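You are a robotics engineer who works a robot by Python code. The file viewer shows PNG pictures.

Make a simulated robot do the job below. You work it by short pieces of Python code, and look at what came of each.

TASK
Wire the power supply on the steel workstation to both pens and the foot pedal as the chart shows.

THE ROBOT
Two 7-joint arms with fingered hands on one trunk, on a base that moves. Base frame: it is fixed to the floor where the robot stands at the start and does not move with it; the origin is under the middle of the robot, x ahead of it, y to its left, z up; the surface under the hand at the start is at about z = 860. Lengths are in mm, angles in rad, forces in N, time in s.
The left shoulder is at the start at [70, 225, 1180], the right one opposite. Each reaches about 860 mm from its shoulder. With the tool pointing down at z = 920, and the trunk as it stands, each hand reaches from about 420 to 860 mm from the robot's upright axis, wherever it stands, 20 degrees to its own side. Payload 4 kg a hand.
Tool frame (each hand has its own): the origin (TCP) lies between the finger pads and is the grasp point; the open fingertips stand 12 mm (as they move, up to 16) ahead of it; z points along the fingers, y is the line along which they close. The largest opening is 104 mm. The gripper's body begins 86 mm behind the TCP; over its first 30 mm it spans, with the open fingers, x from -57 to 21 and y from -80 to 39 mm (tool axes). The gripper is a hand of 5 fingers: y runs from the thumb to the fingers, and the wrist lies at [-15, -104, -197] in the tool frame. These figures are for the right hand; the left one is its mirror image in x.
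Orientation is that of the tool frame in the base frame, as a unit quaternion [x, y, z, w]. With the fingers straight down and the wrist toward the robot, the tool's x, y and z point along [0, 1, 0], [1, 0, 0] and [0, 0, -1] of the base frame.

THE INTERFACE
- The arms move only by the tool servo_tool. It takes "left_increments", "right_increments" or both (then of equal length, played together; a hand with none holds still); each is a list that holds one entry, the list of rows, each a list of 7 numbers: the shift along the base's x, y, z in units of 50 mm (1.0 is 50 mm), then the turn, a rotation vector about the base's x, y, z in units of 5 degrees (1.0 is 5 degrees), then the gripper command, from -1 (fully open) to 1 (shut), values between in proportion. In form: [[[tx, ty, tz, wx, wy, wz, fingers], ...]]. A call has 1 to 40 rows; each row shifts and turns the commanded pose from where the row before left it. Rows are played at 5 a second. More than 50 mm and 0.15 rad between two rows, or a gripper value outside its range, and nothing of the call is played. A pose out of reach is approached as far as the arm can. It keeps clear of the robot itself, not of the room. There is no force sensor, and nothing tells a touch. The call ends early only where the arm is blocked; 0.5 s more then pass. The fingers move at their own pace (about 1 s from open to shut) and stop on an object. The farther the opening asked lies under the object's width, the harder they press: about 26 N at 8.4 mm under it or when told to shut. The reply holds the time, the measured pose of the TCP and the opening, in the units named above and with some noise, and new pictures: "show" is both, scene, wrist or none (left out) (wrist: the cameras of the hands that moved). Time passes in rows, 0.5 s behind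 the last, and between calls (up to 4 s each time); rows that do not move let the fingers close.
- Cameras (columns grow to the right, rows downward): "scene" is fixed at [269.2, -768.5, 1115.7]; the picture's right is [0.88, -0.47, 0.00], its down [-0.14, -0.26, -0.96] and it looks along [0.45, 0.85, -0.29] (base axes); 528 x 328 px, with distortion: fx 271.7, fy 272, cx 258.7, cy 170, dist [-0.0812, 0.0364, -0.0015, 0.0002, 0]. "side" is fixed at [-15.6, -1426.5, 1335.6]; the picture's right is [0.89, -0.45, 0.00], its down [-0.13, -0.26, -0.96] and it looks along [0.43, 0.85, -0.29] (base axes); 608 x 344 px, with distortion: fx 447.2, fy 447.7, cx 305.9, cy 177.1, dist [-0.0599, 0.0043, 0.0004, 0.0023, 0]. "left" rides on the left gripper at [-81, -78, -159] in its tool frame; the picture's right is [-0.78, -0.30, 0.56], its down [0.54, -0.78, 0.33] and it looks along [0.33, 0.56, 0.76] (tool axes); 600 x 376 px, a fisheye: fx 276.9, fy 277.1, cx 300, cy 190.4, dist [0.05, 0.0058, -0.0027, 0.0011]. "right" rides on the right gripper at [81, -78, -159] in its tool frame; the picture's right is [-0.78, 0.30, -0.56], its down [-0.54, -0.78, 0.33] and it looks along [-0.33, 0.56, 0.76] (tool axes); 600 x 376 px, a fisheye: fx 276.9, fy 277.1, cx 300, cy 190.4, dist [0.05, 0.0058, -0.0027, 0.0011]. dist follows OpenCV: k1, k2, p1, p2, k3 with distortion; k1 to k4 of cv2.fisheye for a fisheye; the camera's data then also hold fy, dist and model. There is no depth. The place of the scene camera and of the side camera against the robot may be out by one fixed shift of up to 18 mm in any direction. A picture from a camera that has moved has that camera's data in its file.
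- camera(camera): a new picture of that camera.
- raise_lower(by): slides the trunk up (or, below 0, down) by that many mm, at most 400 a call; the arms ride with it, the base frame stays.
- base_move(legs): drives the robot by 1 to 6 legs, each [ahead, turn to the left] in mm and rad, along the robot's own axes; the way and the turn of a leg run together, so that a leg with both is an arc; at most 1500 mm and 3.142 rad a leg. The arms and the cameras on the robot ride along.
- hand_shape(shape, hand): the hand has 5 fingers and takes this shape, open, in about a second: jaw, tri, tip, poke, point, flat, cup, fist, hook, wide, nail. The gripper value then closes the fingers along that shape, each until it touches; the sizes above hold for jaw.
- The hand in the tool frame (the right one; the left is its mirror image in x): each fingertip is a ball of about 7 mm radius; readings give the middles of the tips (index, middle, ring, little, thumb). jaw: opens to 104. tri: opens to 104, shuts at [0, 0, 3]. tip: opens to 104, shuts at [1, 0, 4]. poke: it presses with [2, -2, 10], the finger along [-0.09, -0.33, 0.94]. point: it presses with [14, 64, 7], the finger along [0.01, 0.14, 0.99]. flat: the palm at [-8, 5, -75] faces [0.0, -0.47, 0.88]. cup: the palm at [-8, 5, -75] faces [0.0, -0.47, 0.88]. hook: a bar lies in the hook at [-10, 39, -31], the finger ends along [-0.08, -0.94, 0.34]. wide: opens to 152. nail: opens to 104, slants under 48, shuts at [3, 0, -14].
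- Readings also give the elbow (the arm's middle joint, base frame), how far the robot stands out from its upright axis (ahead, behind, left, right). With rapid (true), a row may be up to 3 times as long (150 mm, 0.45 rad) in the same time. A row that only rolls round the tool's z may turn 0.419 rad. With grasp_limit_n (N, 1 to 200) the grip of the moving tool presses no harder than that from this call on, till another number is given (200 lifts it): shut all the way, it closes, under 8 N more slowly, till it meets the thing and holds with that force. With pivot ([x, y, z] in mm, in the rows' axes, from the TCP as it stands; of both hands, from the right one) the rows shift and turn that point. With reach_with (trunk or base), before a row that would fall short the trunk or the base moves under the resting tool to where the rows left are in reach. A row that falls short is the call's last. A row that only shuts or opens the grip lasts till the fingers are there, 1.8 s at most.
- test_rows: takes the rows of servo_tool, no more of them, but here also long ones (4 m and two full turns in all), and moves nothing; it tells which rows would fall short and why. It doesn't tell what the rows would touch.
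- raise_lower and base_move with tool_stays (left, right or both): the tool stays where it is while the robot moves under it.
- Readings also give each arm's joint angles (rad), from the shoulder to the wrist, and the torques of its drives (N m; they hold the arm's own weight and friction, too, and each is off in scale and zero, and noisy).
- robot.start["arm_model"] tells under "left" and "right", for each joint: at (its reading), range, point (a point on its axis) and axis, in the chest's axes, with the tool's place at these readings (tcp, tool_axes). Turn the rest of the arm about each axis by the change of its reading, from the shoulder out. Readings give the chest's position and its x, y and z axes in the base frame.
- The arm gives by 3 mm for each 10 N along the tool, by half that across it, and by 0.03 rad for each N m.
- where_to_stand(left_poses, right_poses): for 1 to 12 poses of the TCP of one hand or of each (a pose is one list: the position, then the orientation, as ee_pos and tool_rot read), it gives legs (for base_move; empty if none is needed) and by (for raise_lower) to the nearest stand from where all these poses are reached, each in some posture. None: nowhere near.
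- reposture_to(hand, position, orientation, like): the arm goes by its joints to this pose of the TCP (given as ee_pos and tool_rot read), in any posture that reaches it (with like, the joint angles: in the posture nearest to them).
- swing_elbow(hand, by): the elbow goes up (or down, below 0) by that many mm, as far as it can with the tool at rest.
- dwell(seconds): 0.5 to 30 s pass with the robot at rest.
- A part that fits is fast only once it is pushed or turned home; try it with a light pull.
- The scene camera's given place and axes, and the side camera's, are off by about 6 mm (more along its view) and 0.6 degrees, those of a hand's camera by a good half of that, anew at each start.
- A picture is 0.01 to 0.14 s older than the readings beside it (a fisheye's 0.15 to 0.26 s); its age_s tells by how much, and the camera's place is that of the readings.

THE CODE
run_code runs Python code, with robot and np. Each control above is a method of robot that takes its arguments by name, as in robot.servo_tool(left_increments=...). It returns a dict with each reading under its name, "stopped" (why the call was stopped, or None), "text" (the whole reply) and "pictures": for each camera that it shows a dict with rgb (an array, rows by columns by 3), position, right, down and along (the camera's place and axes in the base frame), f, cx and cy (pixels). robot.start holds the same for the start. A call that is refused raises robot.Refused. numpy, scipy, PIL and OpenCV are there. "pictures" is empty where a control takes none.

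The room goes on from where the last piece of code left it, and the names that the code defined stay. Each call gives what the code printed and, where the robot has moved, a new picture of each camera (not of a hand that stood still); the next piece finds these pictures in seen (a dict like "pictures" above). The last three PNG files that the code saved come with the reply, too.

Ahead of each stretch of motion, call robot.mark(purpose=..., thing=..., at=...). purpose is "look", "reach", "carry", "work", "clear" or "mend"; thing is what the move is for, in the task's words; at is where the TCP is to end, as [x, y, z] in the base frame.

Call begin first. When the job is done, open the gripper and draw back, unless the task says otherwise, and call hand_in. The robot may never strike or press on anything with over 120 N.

Request:
begin()

```text
The code runs in /workdir/runs/start0.
clock: 0.0
left_ee_pos: [468.0, 390.8, 1135.9]
left_tool_rot: [0.707, 0.708, 0.0, 0.0]
left_grip_width: 103.6
left_shape: jaw
left_fingertips: [[-5.7, 58.0, 3.1], [10.8, 58.5, 3.7], [27.8, 60.3, 0.1], [42.9, 56.0, -19.1], [-0.6, -58.9, 1.9]]
left_joint angles: [0.881, 1.171, -0.161, 2.007, 1.25, -1.812, 0.478]
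left_joint torques: [9.37, 7.45, 4.68, 0.27, -0.37, 0.67, -0.05]
left_elbow: [182.3, 528.0, 1110.8]
right_ee_pos: [497.5, -109.6, 1125.7]
right_tool_rot: [0.707, 0.707, 0.0, 0.001]
right_grip_width: 103.5
right_shape: jaw
right_fingertips: [[6.1, 58.1, 3.3], [-10.7, 59.3, 3.2], [-28.7, 58.5, -0.9], [-42.6, 56.5, -19.3], [-0.2, -58.8, 1.8]]
right_joint angles: [1.581, 0.62, -1.094, 2.049, -2.0, 1.854, -1.899]
right_joint torques: [15.45, -0.88, 6.59, -1.27, -0.84, -0.38, 0.19]
right_elbow: [349.1, -399.6, 1192.7]
trunk travel left (down, up): [-675.0, 265.0]
robot x, y, heading: [-0.1, -2.9, -0.003]
stands out: [573.0, 270.0, 605.0, 477.0]
chest position: [-0.3, -1.3, 1179.5]
chest axes: [[1.0, 0.0, -0.0002], [0.0, 1.0, -0.0001], [0.0002, 0.0001, 1.0]]
at 0 s; pictures: scene, right, left, side
```

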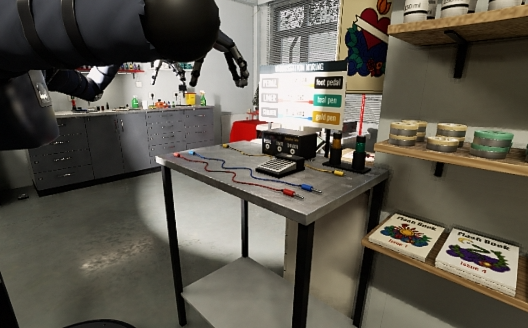

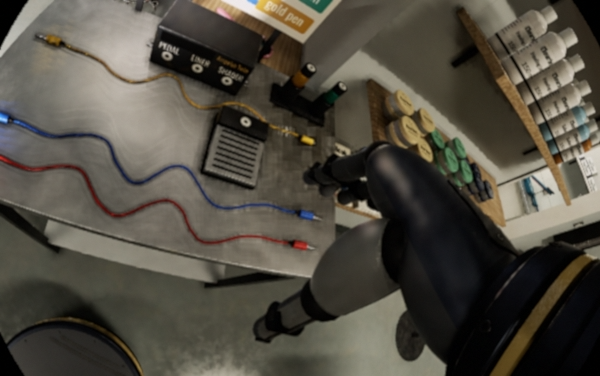

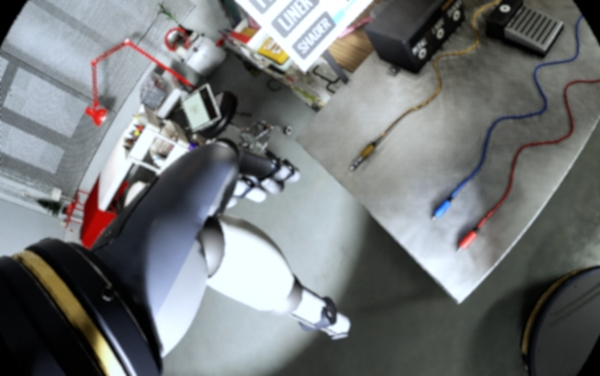

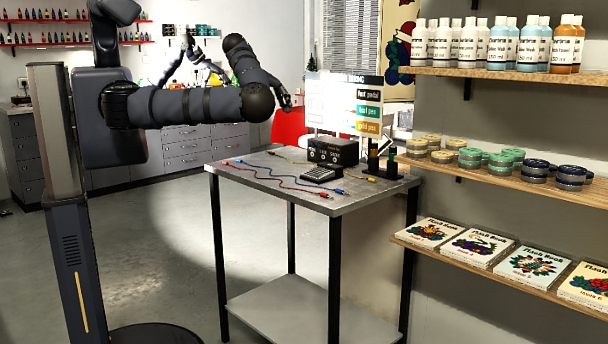

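```python
import cv2, numpy as np
from PIL import Image
print(robot.start.keys())
P=robot.start['pictures']
for k,v in P.items():
    print(k,{a:(b if a!='rgb' else b.shape) for a,b in v.items()})
print(robot.start['arm_model'])
def crop(pic,box,s,name):
    im=Image.fromarray(np.asarray(pic['rgb'] if isinstance(pic,dict) else pic).astype(np.uint8)).crop(box)
    im=im.resize((int(im.width*s),int(im.height*s)),Image.BICUBIC); im.save(name)
crop(P['scene'],(150,50,400,230),5,'a.png')
crop(P['side'],(200,60,430,220),6,'b.png')
crop(P['right'],(0,0,380,280),3.5,'c.png')
```

```text
dict_keys(['stopped', 'text', 'clock', 'left_ee_pos', 'left_tool_rot', 'left_grip_width', 'left_shape', 'left_fingertips', 'left_joint angles', 'left_joint torques', 'left_elbow', 'right_ee_pos', 'right_tool_rot', 'right_grip_width', 'right_shape', 'right_fingertips', 'right_joint angles', 'right_joint torques', 'right_elbow', 'trunk travel left (down, up)', 'robot x, y, heading', 'stands out', 'chest position', 'chest axes', 'pictures', 'arm_model'])
scene {'position': array([ 269.2, -768.5, 1115.7]), 'right': array([ 0.8837, -0.468 ,  0.    ]), 'down': array([-0.1357, -0.2561, -0.9571]), 'along': array([ 0.4479,  0.8458, -0.2898]), 'f': 271.7, 'cx': 258.7, 'cy': 170.0, 'fy': 272.0, 'dist': array([-0.0812,  0.0364, -0.0015,  0.0002,  0.    ]), 'model': 'radial', 'age_s': 0.114, 'rgb': (328, 528, 3)}
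right {'position': array([ 419.6,  -27.7, 1283.6]), 'right': array([ 0.2961, -0.7759,  0.5571]), 'down': array([-0.7771, -0.5347, -0.3318]), 'along': array([ 0.5554, -0.3346, -0.7612]), 'f': 276.9, 'cx': 300.0, 'cy': 190.4, 'fy': 277.1, 'dist': array([ 0.05  ,  0.0058, -0.0027,  0.0011]), 'model': 'fisheye', 'age_s': 0.19, 'rgb': (376, 600, 3)}
left {'position': array([ 390.8,  309.1, 1293.8]), 'right': array([-0.2963, -0.7755, -0.5574]), 'down': array([-0.7772,  0.535 , -0.3312]), 'along': array([ 0.5551,  0.3351, -0.7613]), 'f': 276.9, 'cx': 300.0, 'cy': 190.4, 'fy': 277.1, 'dist': array([ 0.05  ,  0.0058, -0.0027,  0.0011]), 'model': 'fisheye', 'age_s': 0.209, 'rgb': (376, 600, 3)}
side {'position': array([  -15.6, -1426.5,  1335.6]), 'right': array([ 0.8913, -0.4534,  0.    ]), 'down': array([-0.1318, -0.259 , -0.9568]), 'along': array([ 0.4338,  0.8528, -0.2906]), 'f': 447.2, 'cx': 305.9, 'cy': 177.1, 'fy': 447.7, 'dist': array([-0.0599,  0.0043,  0.0004,  0.0023,  0.    ]), 'model': 'radial', 'age_s': 0.11, 'rgb': (344, 608, 3)}
{'left': {'at': [0.88157, 1.17146, -0.16074, 2.00695, 1.25, -1.81235, 0.47752], 'range': [[-1.15192, 2.96706], [-0.40143, 2.56563], [-2.56563, 2.56563], [0.03491, 2.51327], [-2.86234, 2.86234], [-2.00713, 2.00713], [-3.00197, 3.00197]], 'point': [[69.8, 154.9, 0.1], [69.8, 224.9, 0.1], [99.5, 316.1, -24.4], [183.7, 527.7, -68.1], [249.5, 499.6, 3.5], [364.4, 405.7, 153.2], [397.5, 405.7, 109.2]], 'axis': [[0.0, -1.0, -0.0001], [0.6359, -0.0001, 0.7718], [-0.3001, -0.9213, 0.2472], [0.6001, -0.3838, -0.7018], [-0.5453, 0.4457, -0.71], [-0.3662, -0.8885, -0.2765], [-0.6018, -0.0006, 0.7987]], 'slides': [False, False, False, False, False, False, False], 'tcp': [468.9, 390.8, -44.1], 'tool_axes': [[-0.0011, 1.0, -0.0001], [1.0, 0.0011, -0.0001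], [-0.0001, -0.0001, -1.0]]}, 'right': {'at': [1.58074, 0.61889, -1.09362, 2.04867, -2.00067, 1.85354, -1.89857], 'range': [[-1.15192, 2.96706], [-0.40143, 2.56563], [-2.56563, 2.56563], [0.03491, 2.51327], [-2.86234, 2.86234], [-2.00713, 2.00713], [-3.00197, 3.00197]], 'point': [[69.8, -155.1, 0.1], [69.8, -225.1, 0.1], [150.4, -282.6, 0.9], [348.8, -402.1, 12.1], [375.8, -315.5, 57.0], [392.4, -123.9, 143.2], [425.5, -123.9, 99.3]], 'axis': [[0.0, -1.0, -0.0001], [0.0102, 0.0001, -0.9999], [0.8145, -0.5801, 0.0082], [-0.2755, -0.3743, 0.8855], [0.0787, 0.9092, 0.4088], [-0.7561, 0.3217, -0.5699], [0.6019, 0.0, -0.7985]], 'slides': [False, False, False, False, False, False, False], 'tcp': [496.8, -108.9, -54.0], 'tool_axes': [[-0.0002, 1.0, -0.0001], [1.0, 0.0002, 0.0002], [0.0002, -0.0001, -1.0]]}}
at 0 s; pictures: a.png, b.png, c.png
```

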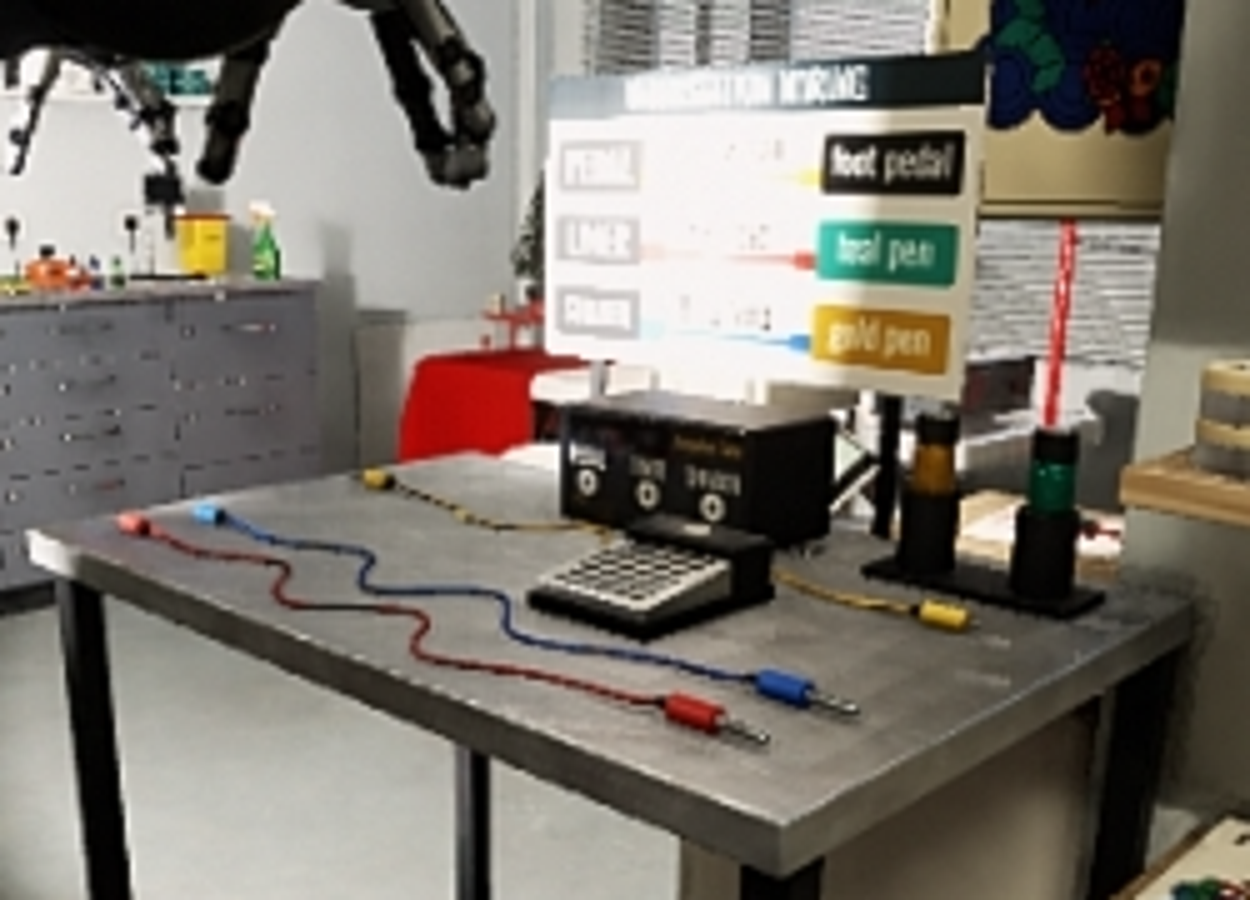

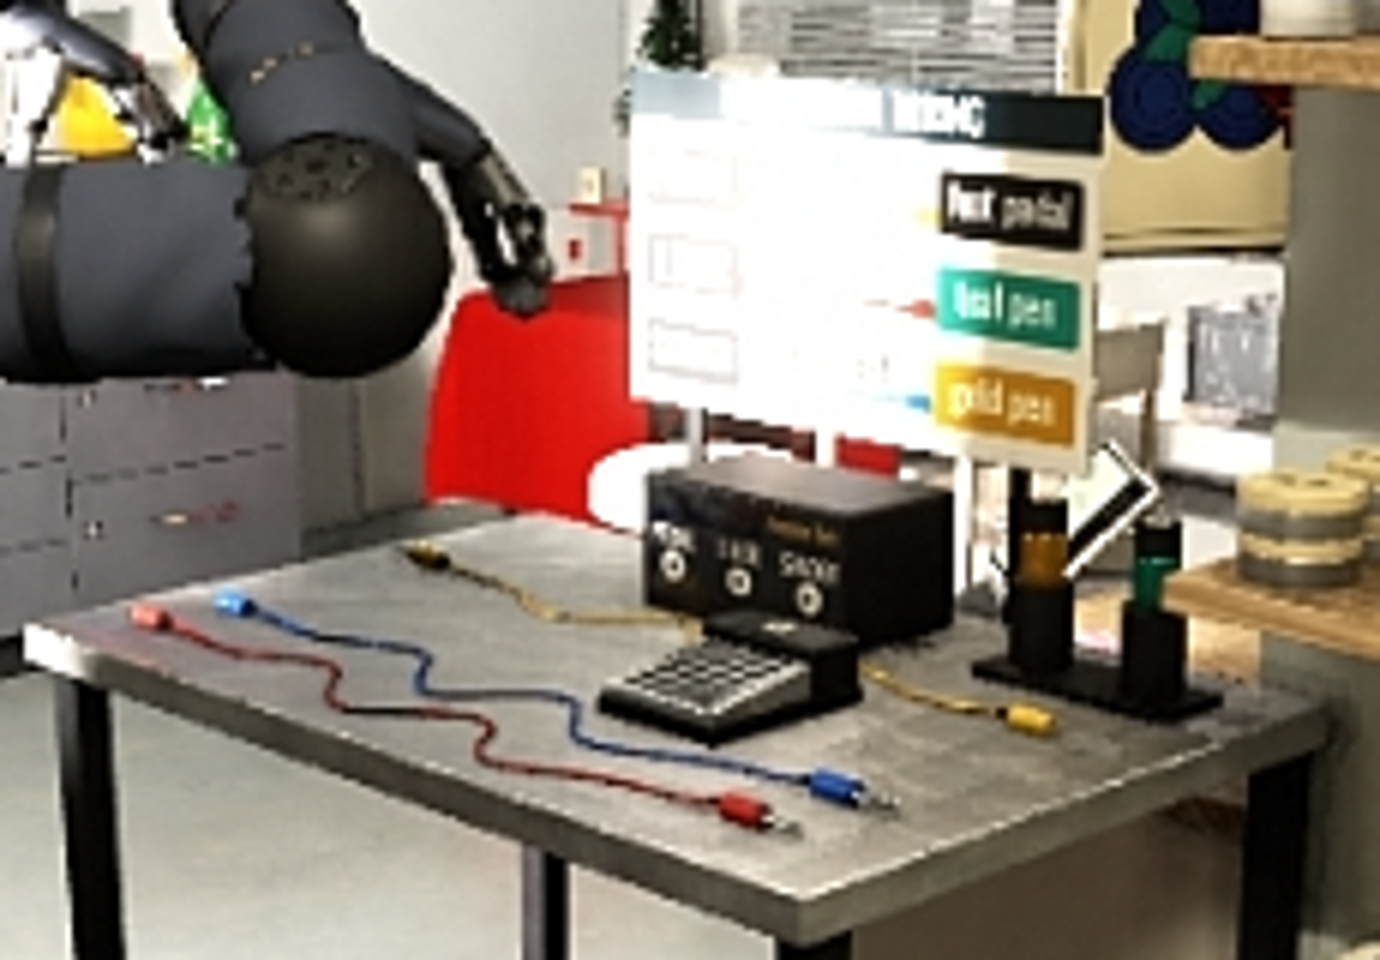

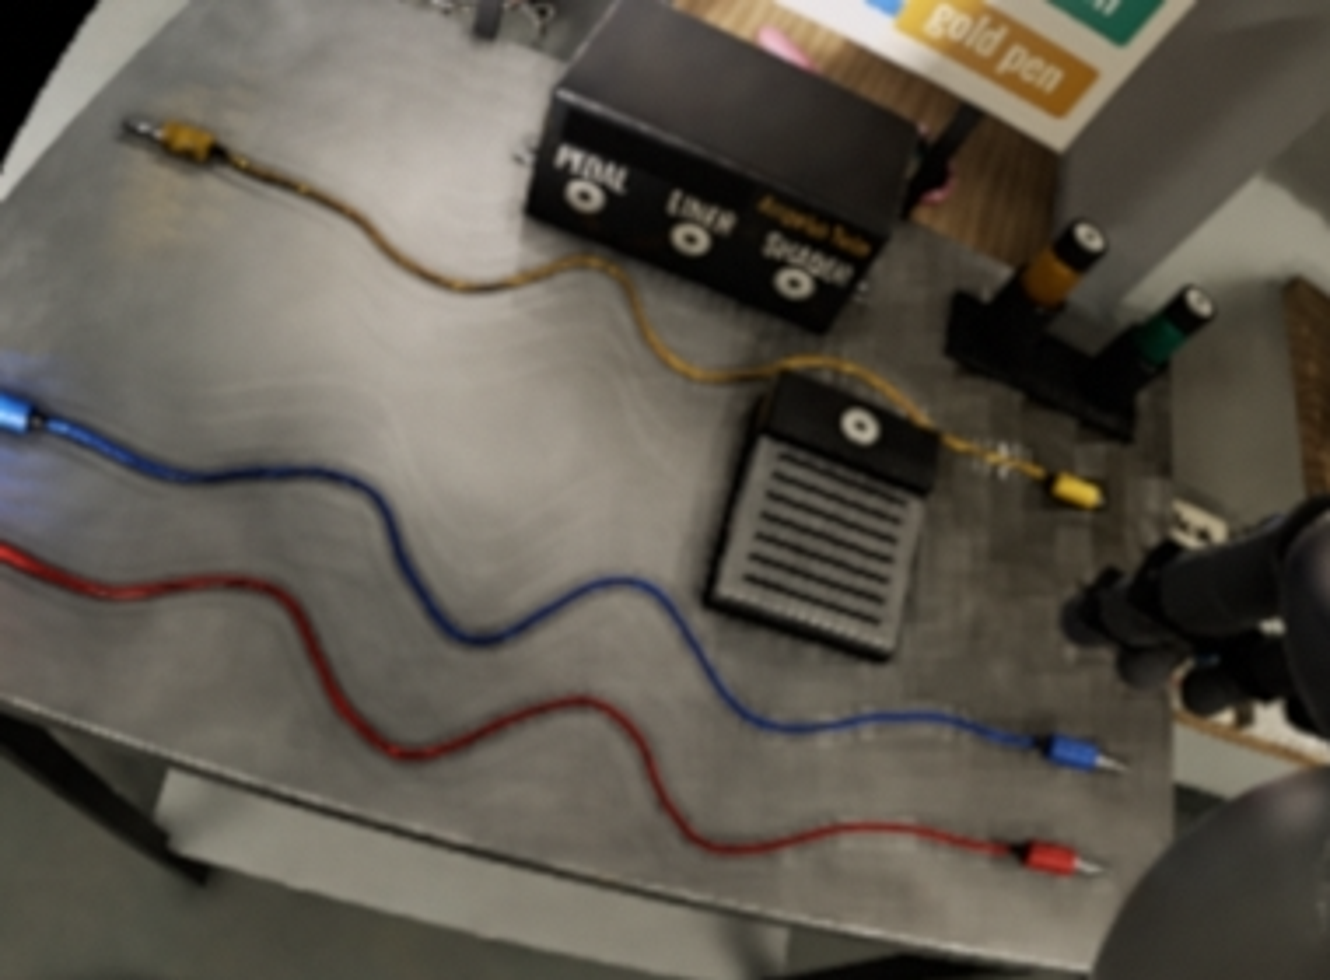

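```python
from scipy.spatial.transform import Rotation as Rot
from scipy.optimize import least_squares
def camR(p):
    R=np.array([p['right'],p['down'],p['along']],float).T
    u,s,vt=np.linalg.svd(R); return u@vt
def Kof(p): return np.array([[p['f'],0,p['cx']],[0,p['fy'],p['cy']],[0,0,1.]])
def ray(p,uv):
    uv=np.array(uv,float).reshape(-1,1,2)
    if p['model']=='fisheye':
        x=(uv[0,0,0]-p['cx'])/p['f']; y=(uv[0,0,1]-p['cy'])/p['fy']
        td=np.hypot(x,y); t=td; k=p['dist']
        for i in range(30): t=td/(1+k[0]*t**2+k[1]*t**4+k[2]*t**6+k[3]*t**8)
        d=np.array([x/td*np.sin(t),y/td*np.sin(t),np.cos(t)])
    else:
        n=cv2.undistortPoints(uv,Kof(p),np.array(p['dist']))[0,0]
        d=np.array([n[0],n[1],1.]); d/=np.linalg.norm(d)
    return np.array(p['position'],float),camR(p)@d
def proj(p,X):
    X=np.array(X,float); one=X.ndim==1; X=X.reshape(-1,3)
    c=(X-np.array(p['position']))@camR(p)
    if p['model']=='fisheye':
        r=np.hypot(c[:,0],c[:,1])+1e-12; t=np.arctan2(r,c[:,2]); k=p['dist']
        td=t*(1+k[0]*t**2+k[1]*t**4+k[2]*t**6+k[3]*t**8)
        o=np.c_[p['f']*td*c[:,0]/r+p['cx'],p['fy']*td*c[:,1]/r+p['cy']]
    else:
        o=cv2.projectPoints(c.reshape(-1,1,3),np.zeros(3),np.zeros(3),Kof(p),np.array(p['dist']))[0].reshape(-1,2)
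    return o[0] if one else o
def onz(p,uv,z):
    o,d=ray(p,uv); return o+d*(z-o[2])/d[2]
def tri(obs):
    A=np.zeros((3,3));b=np.zeros(3)
    for p,uv in obs:
        o,d=ray(p,uv); M=np.eye(3)-np.outer(d,d); A+=M;b+=M@o
    X=np.linalg.solve(A,b)
    return X,[np.round(proj(p,X)-uv,1) for p,uv in obs]
def snap(cam,n=6):
    ps=[robot.camera(camera=cam)['pictures'][cam] for i in range(n)]
    p=dict(ps[-1]); p['rgb']=np.mean([q['rgb'].astype(float) for q in ps],0)
    for k in ('position','right','down','along'): p[k]=np.mean([q[k] for q in ps],0)
    return p
S0={c:snap(c) for c in ('scene','side','left','right')}
np.set_printoptions(suppress=True,precision=2,linewidth=150)
crop(S0['left'],(220,0,600,310),3.5,'a.png')
def crop2(pic,box,s,name,gamma=1.0):
    a=255*(np.clip(np.asarray(pic['rgb'],float),0,255)/255)**gamma
    crop(a,box,s,name)
crop2(S0['scene'],(250,55,355,135),12,'b.png',4)
crop2(S0['side'],(300,65,390,145),12,'c.png',4)
```

```text
at 0 s; pictures: a.png, b.png, c.png
```

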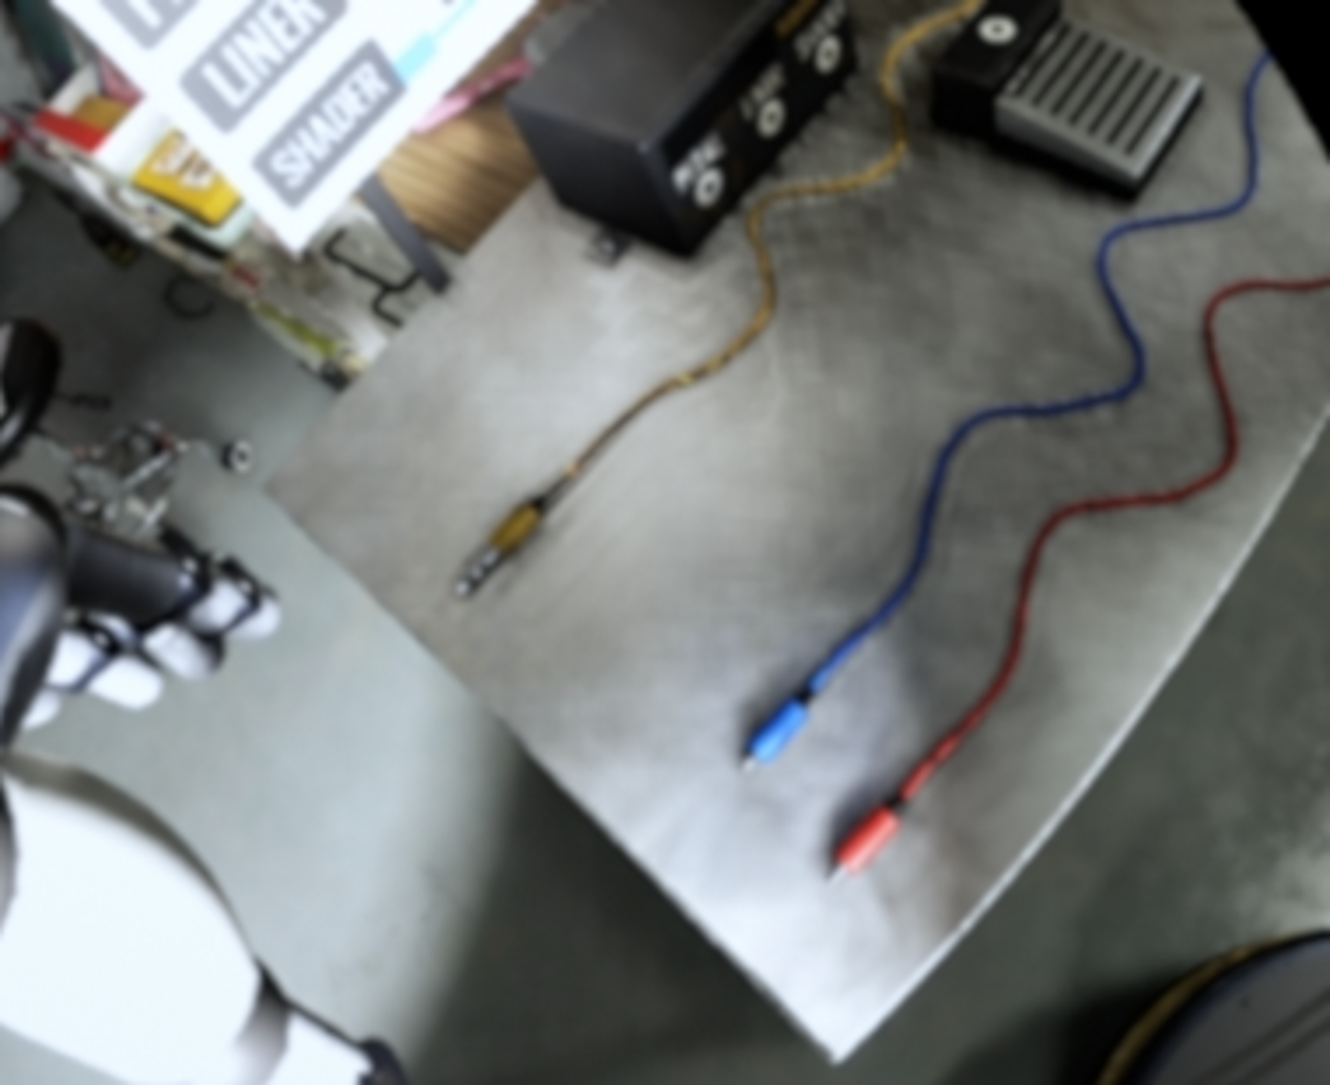

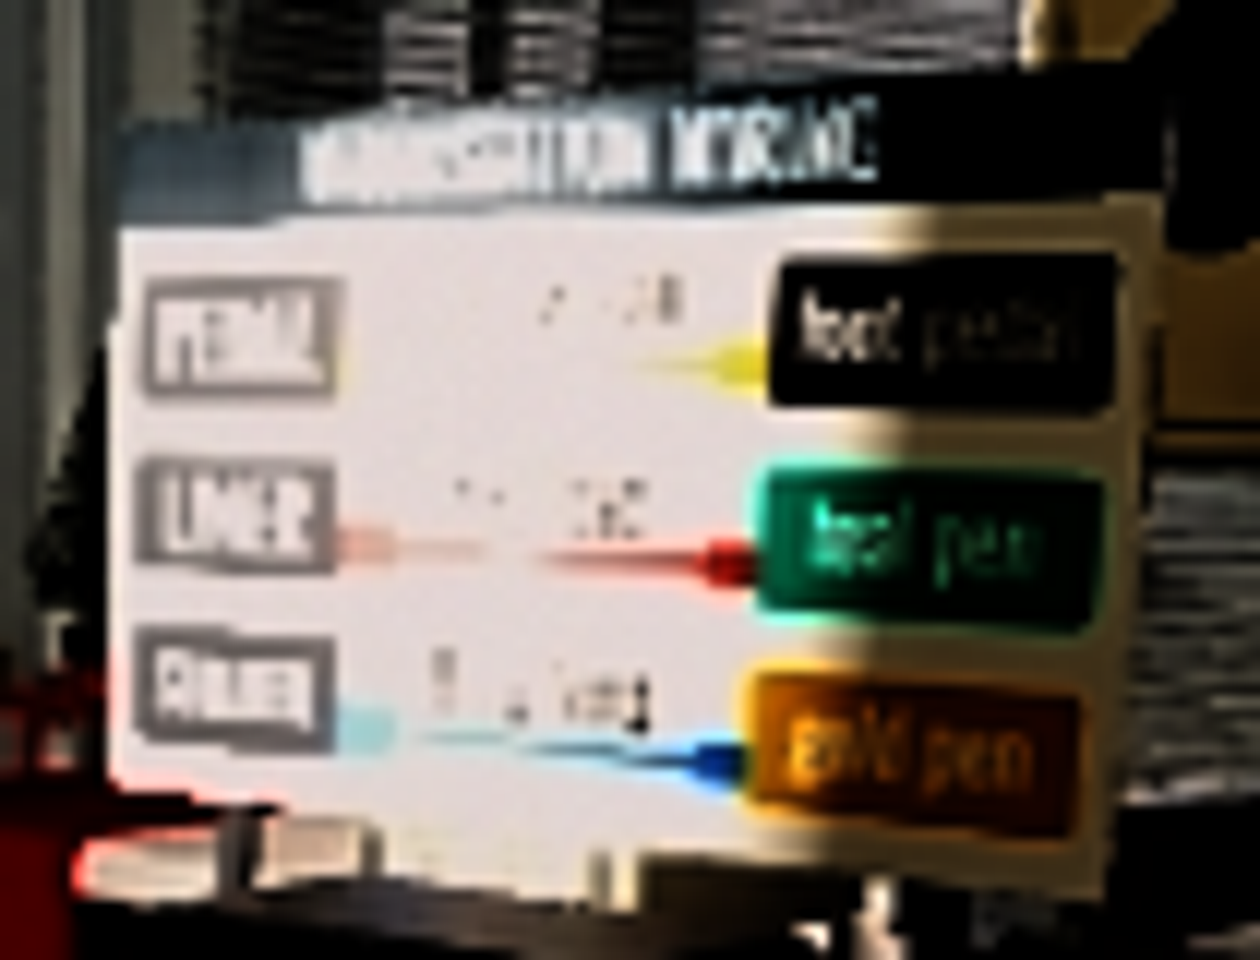

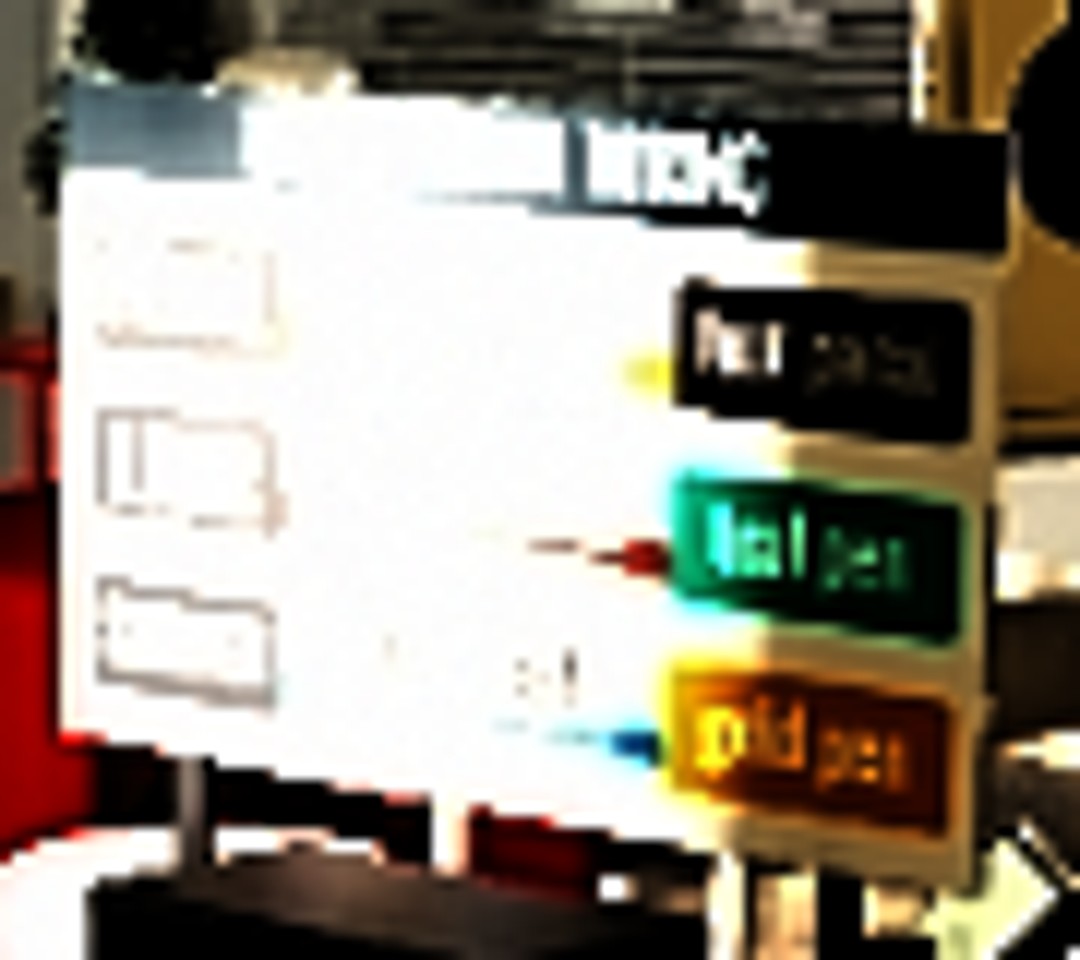

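```python
from PIL import ImageDraw
def zoom(pic,box,s,gamma=1.0,pts=None,step=10,gain=1.0):
    a=255*np.clip(np.asarray(pic['rgb'],float)*gain/255,0,1)**gamma
    x0,y0,x1,y1=[int(v) for v in box]
    im=Image.fromarray(a.astype(np.uint8)).crop((x0,y0,x1,y1))
    im=im.resize((int(im.width*s),int(im.height*s)),Image.BICUBIC)
    d=ImageDraw.Draw(im)
    for x in range(-(-x0//step)*step,x1,step):
        X=(x-x0+.5)*s; d.line([X,0,X,8],fill=(0,255,0)); d.text((X+2,8),str(x),fill=(0,255,0))
    for y in range(-(-y0//step)*step,y1,step):
        Y=(y-y0+.5)*s; d.line([0,Y,8,Y],fill=(0,255,0)); d.text((10,Y-5),str(y),fill=(0,255,0))
    if pts is not None:
        for u,v in np.array(pts).reshape(-1,2):
            X=(u-x0+.5)*s;Y=(v-y0+.5)*s; d.ellipse([X-2,Y-2,X+2,Y+2],outline=(255,0,255))
    return im
def sheet(ims,name,cols=3):
    w=max(i.width for i in ims);h=max(i.height for i in ims); r=-(-len(ims)//cols)
    o=Image.new('RGB',(w*cols,h*r))
    for k,i in enumerate(ims): o.paste(i,((k%cols)*w,(k//cols)*h))
    o.save(name)
def zc(pic,c,r=20,s=11,**k): return zoom(pic,(c[0]-r,c[1]-r,c[0]+r,c[1]+r),s,**k)
R0=S0['right'];L0=S0['left']
sheet([zc(R0,(50,40)),zc(R0,(310,141)),zc(R0,(310,216)),zc(R0,(302,246)),zc(R0,(310,70)),zc(R0,(340,88)),zc(R0,(245,121)),zc(L0,(362,157)),zc(L0,(442,210))],'a.png')
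zoom(S0['scene'],(250,120,380,210),11,0.7).save('b.png')
zoom(S0['side'],(295,130,410,205),12,0.7).save('c.png')
```

```text
at 0 s; pictures: a.png, b.png, c.png
```

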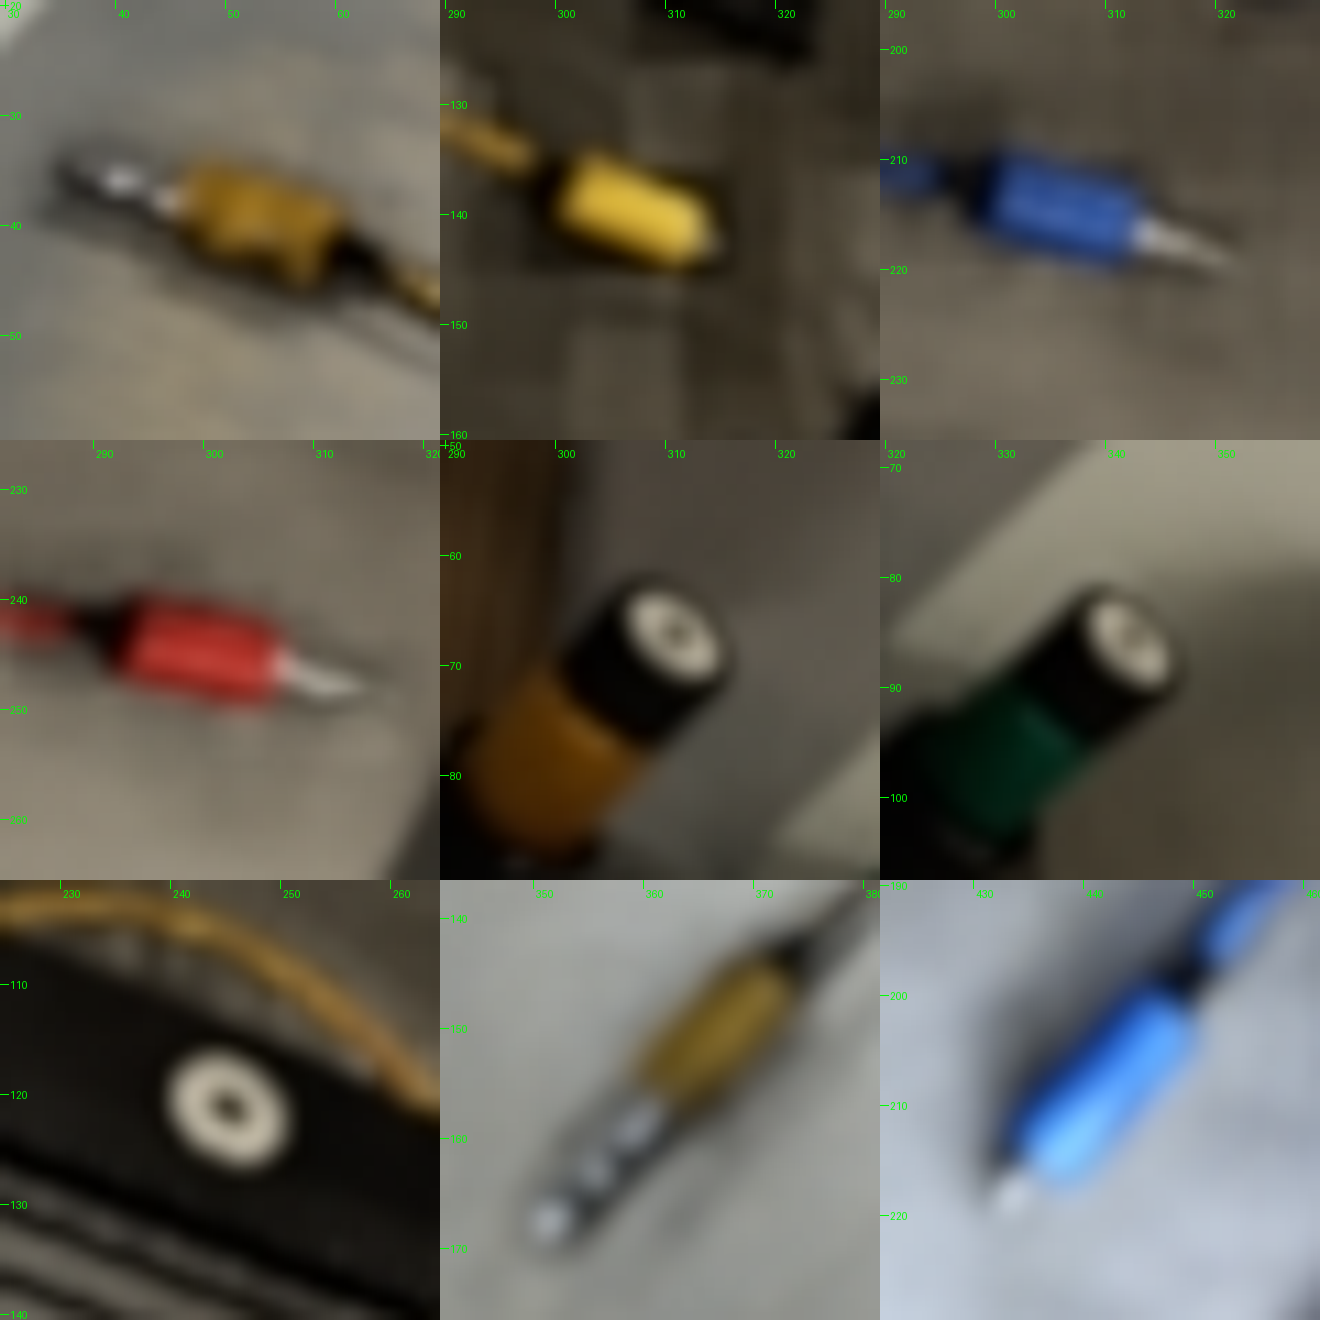

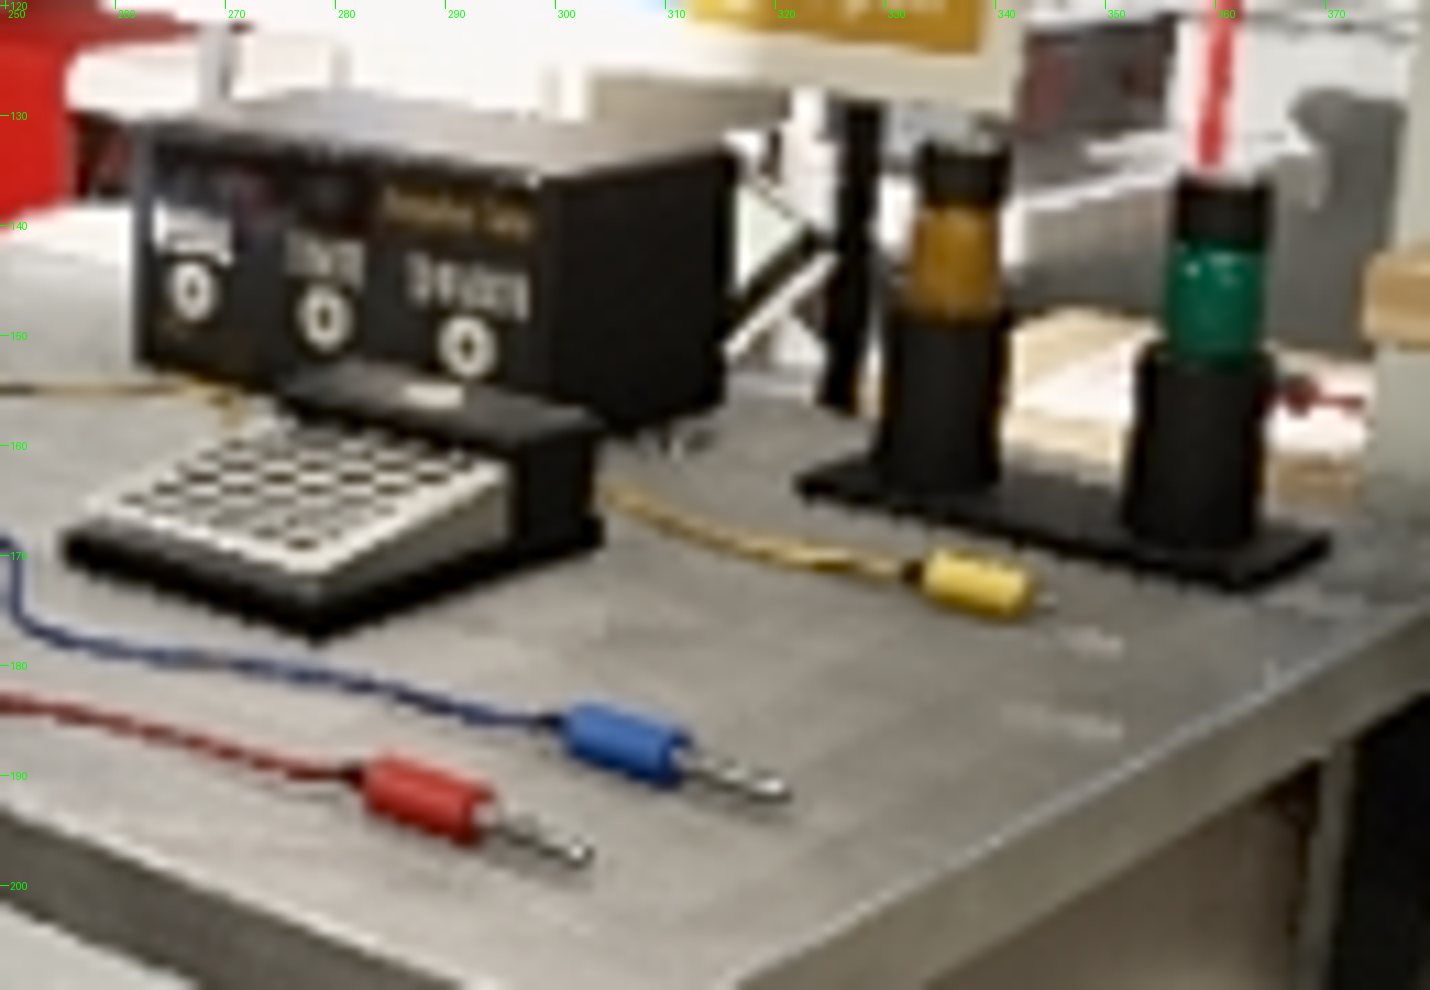

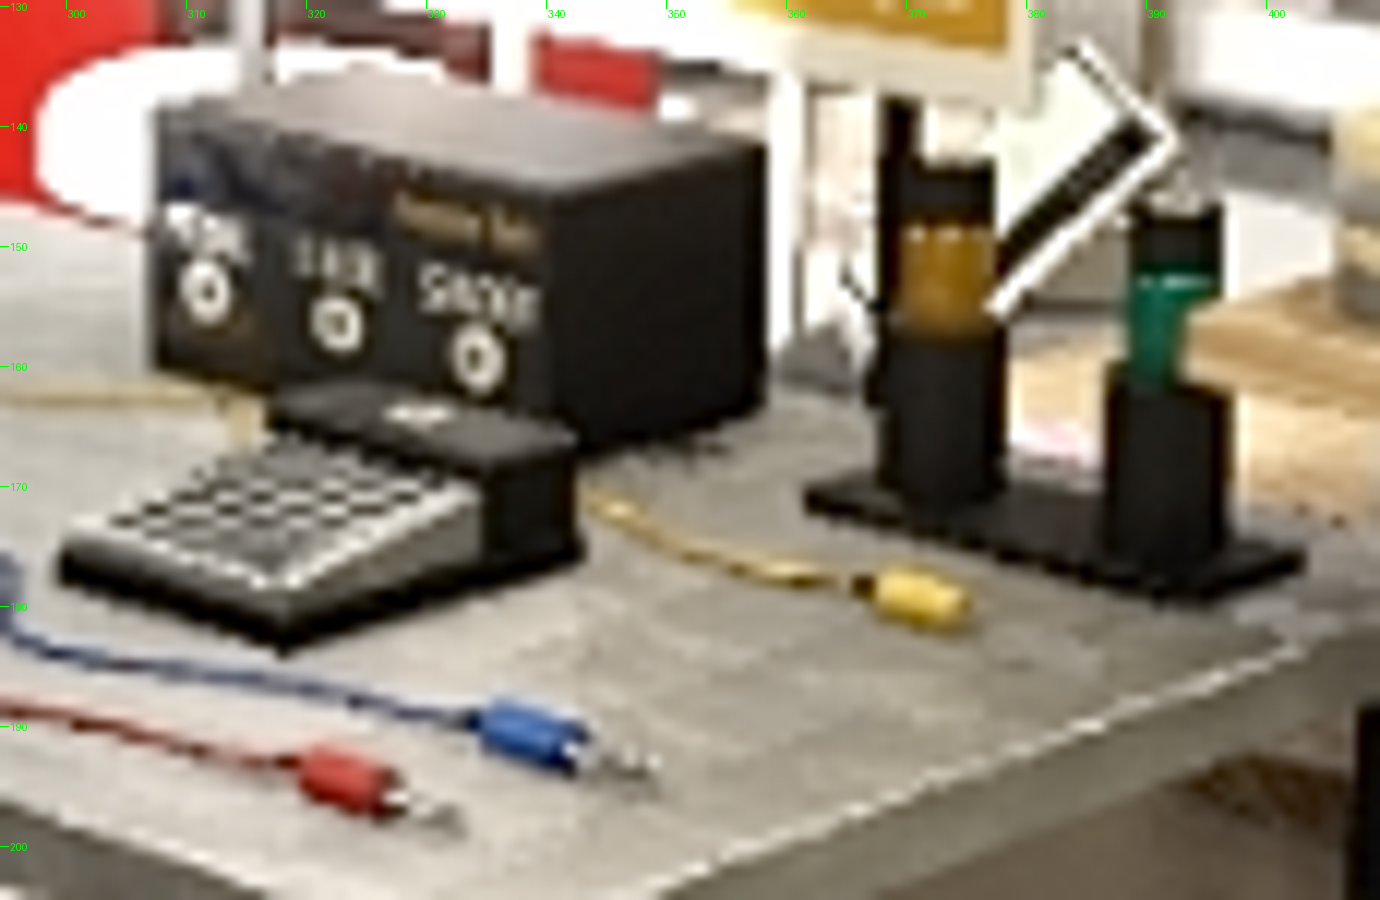

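```python
sheet([zc(R0,(168,56)),zc(R0,(197,68)),zc(R0,(227,81)),zc(L0,(422,54)),zc(L0,(440,33)),zc(L0,(456,20)),zc(L0,(504,20)),zc(L0,(468,240)),zc(R0,(20,118))],'a.png')
zoom(S0['scene'],(150,135,270,185),11,0.9).save('b.png')
zoom(S0['side'],(200,140,320,195),11,0.9).save('c.png')
```

```text
at 0 s; pictures: a.png, b.png, c.png
```

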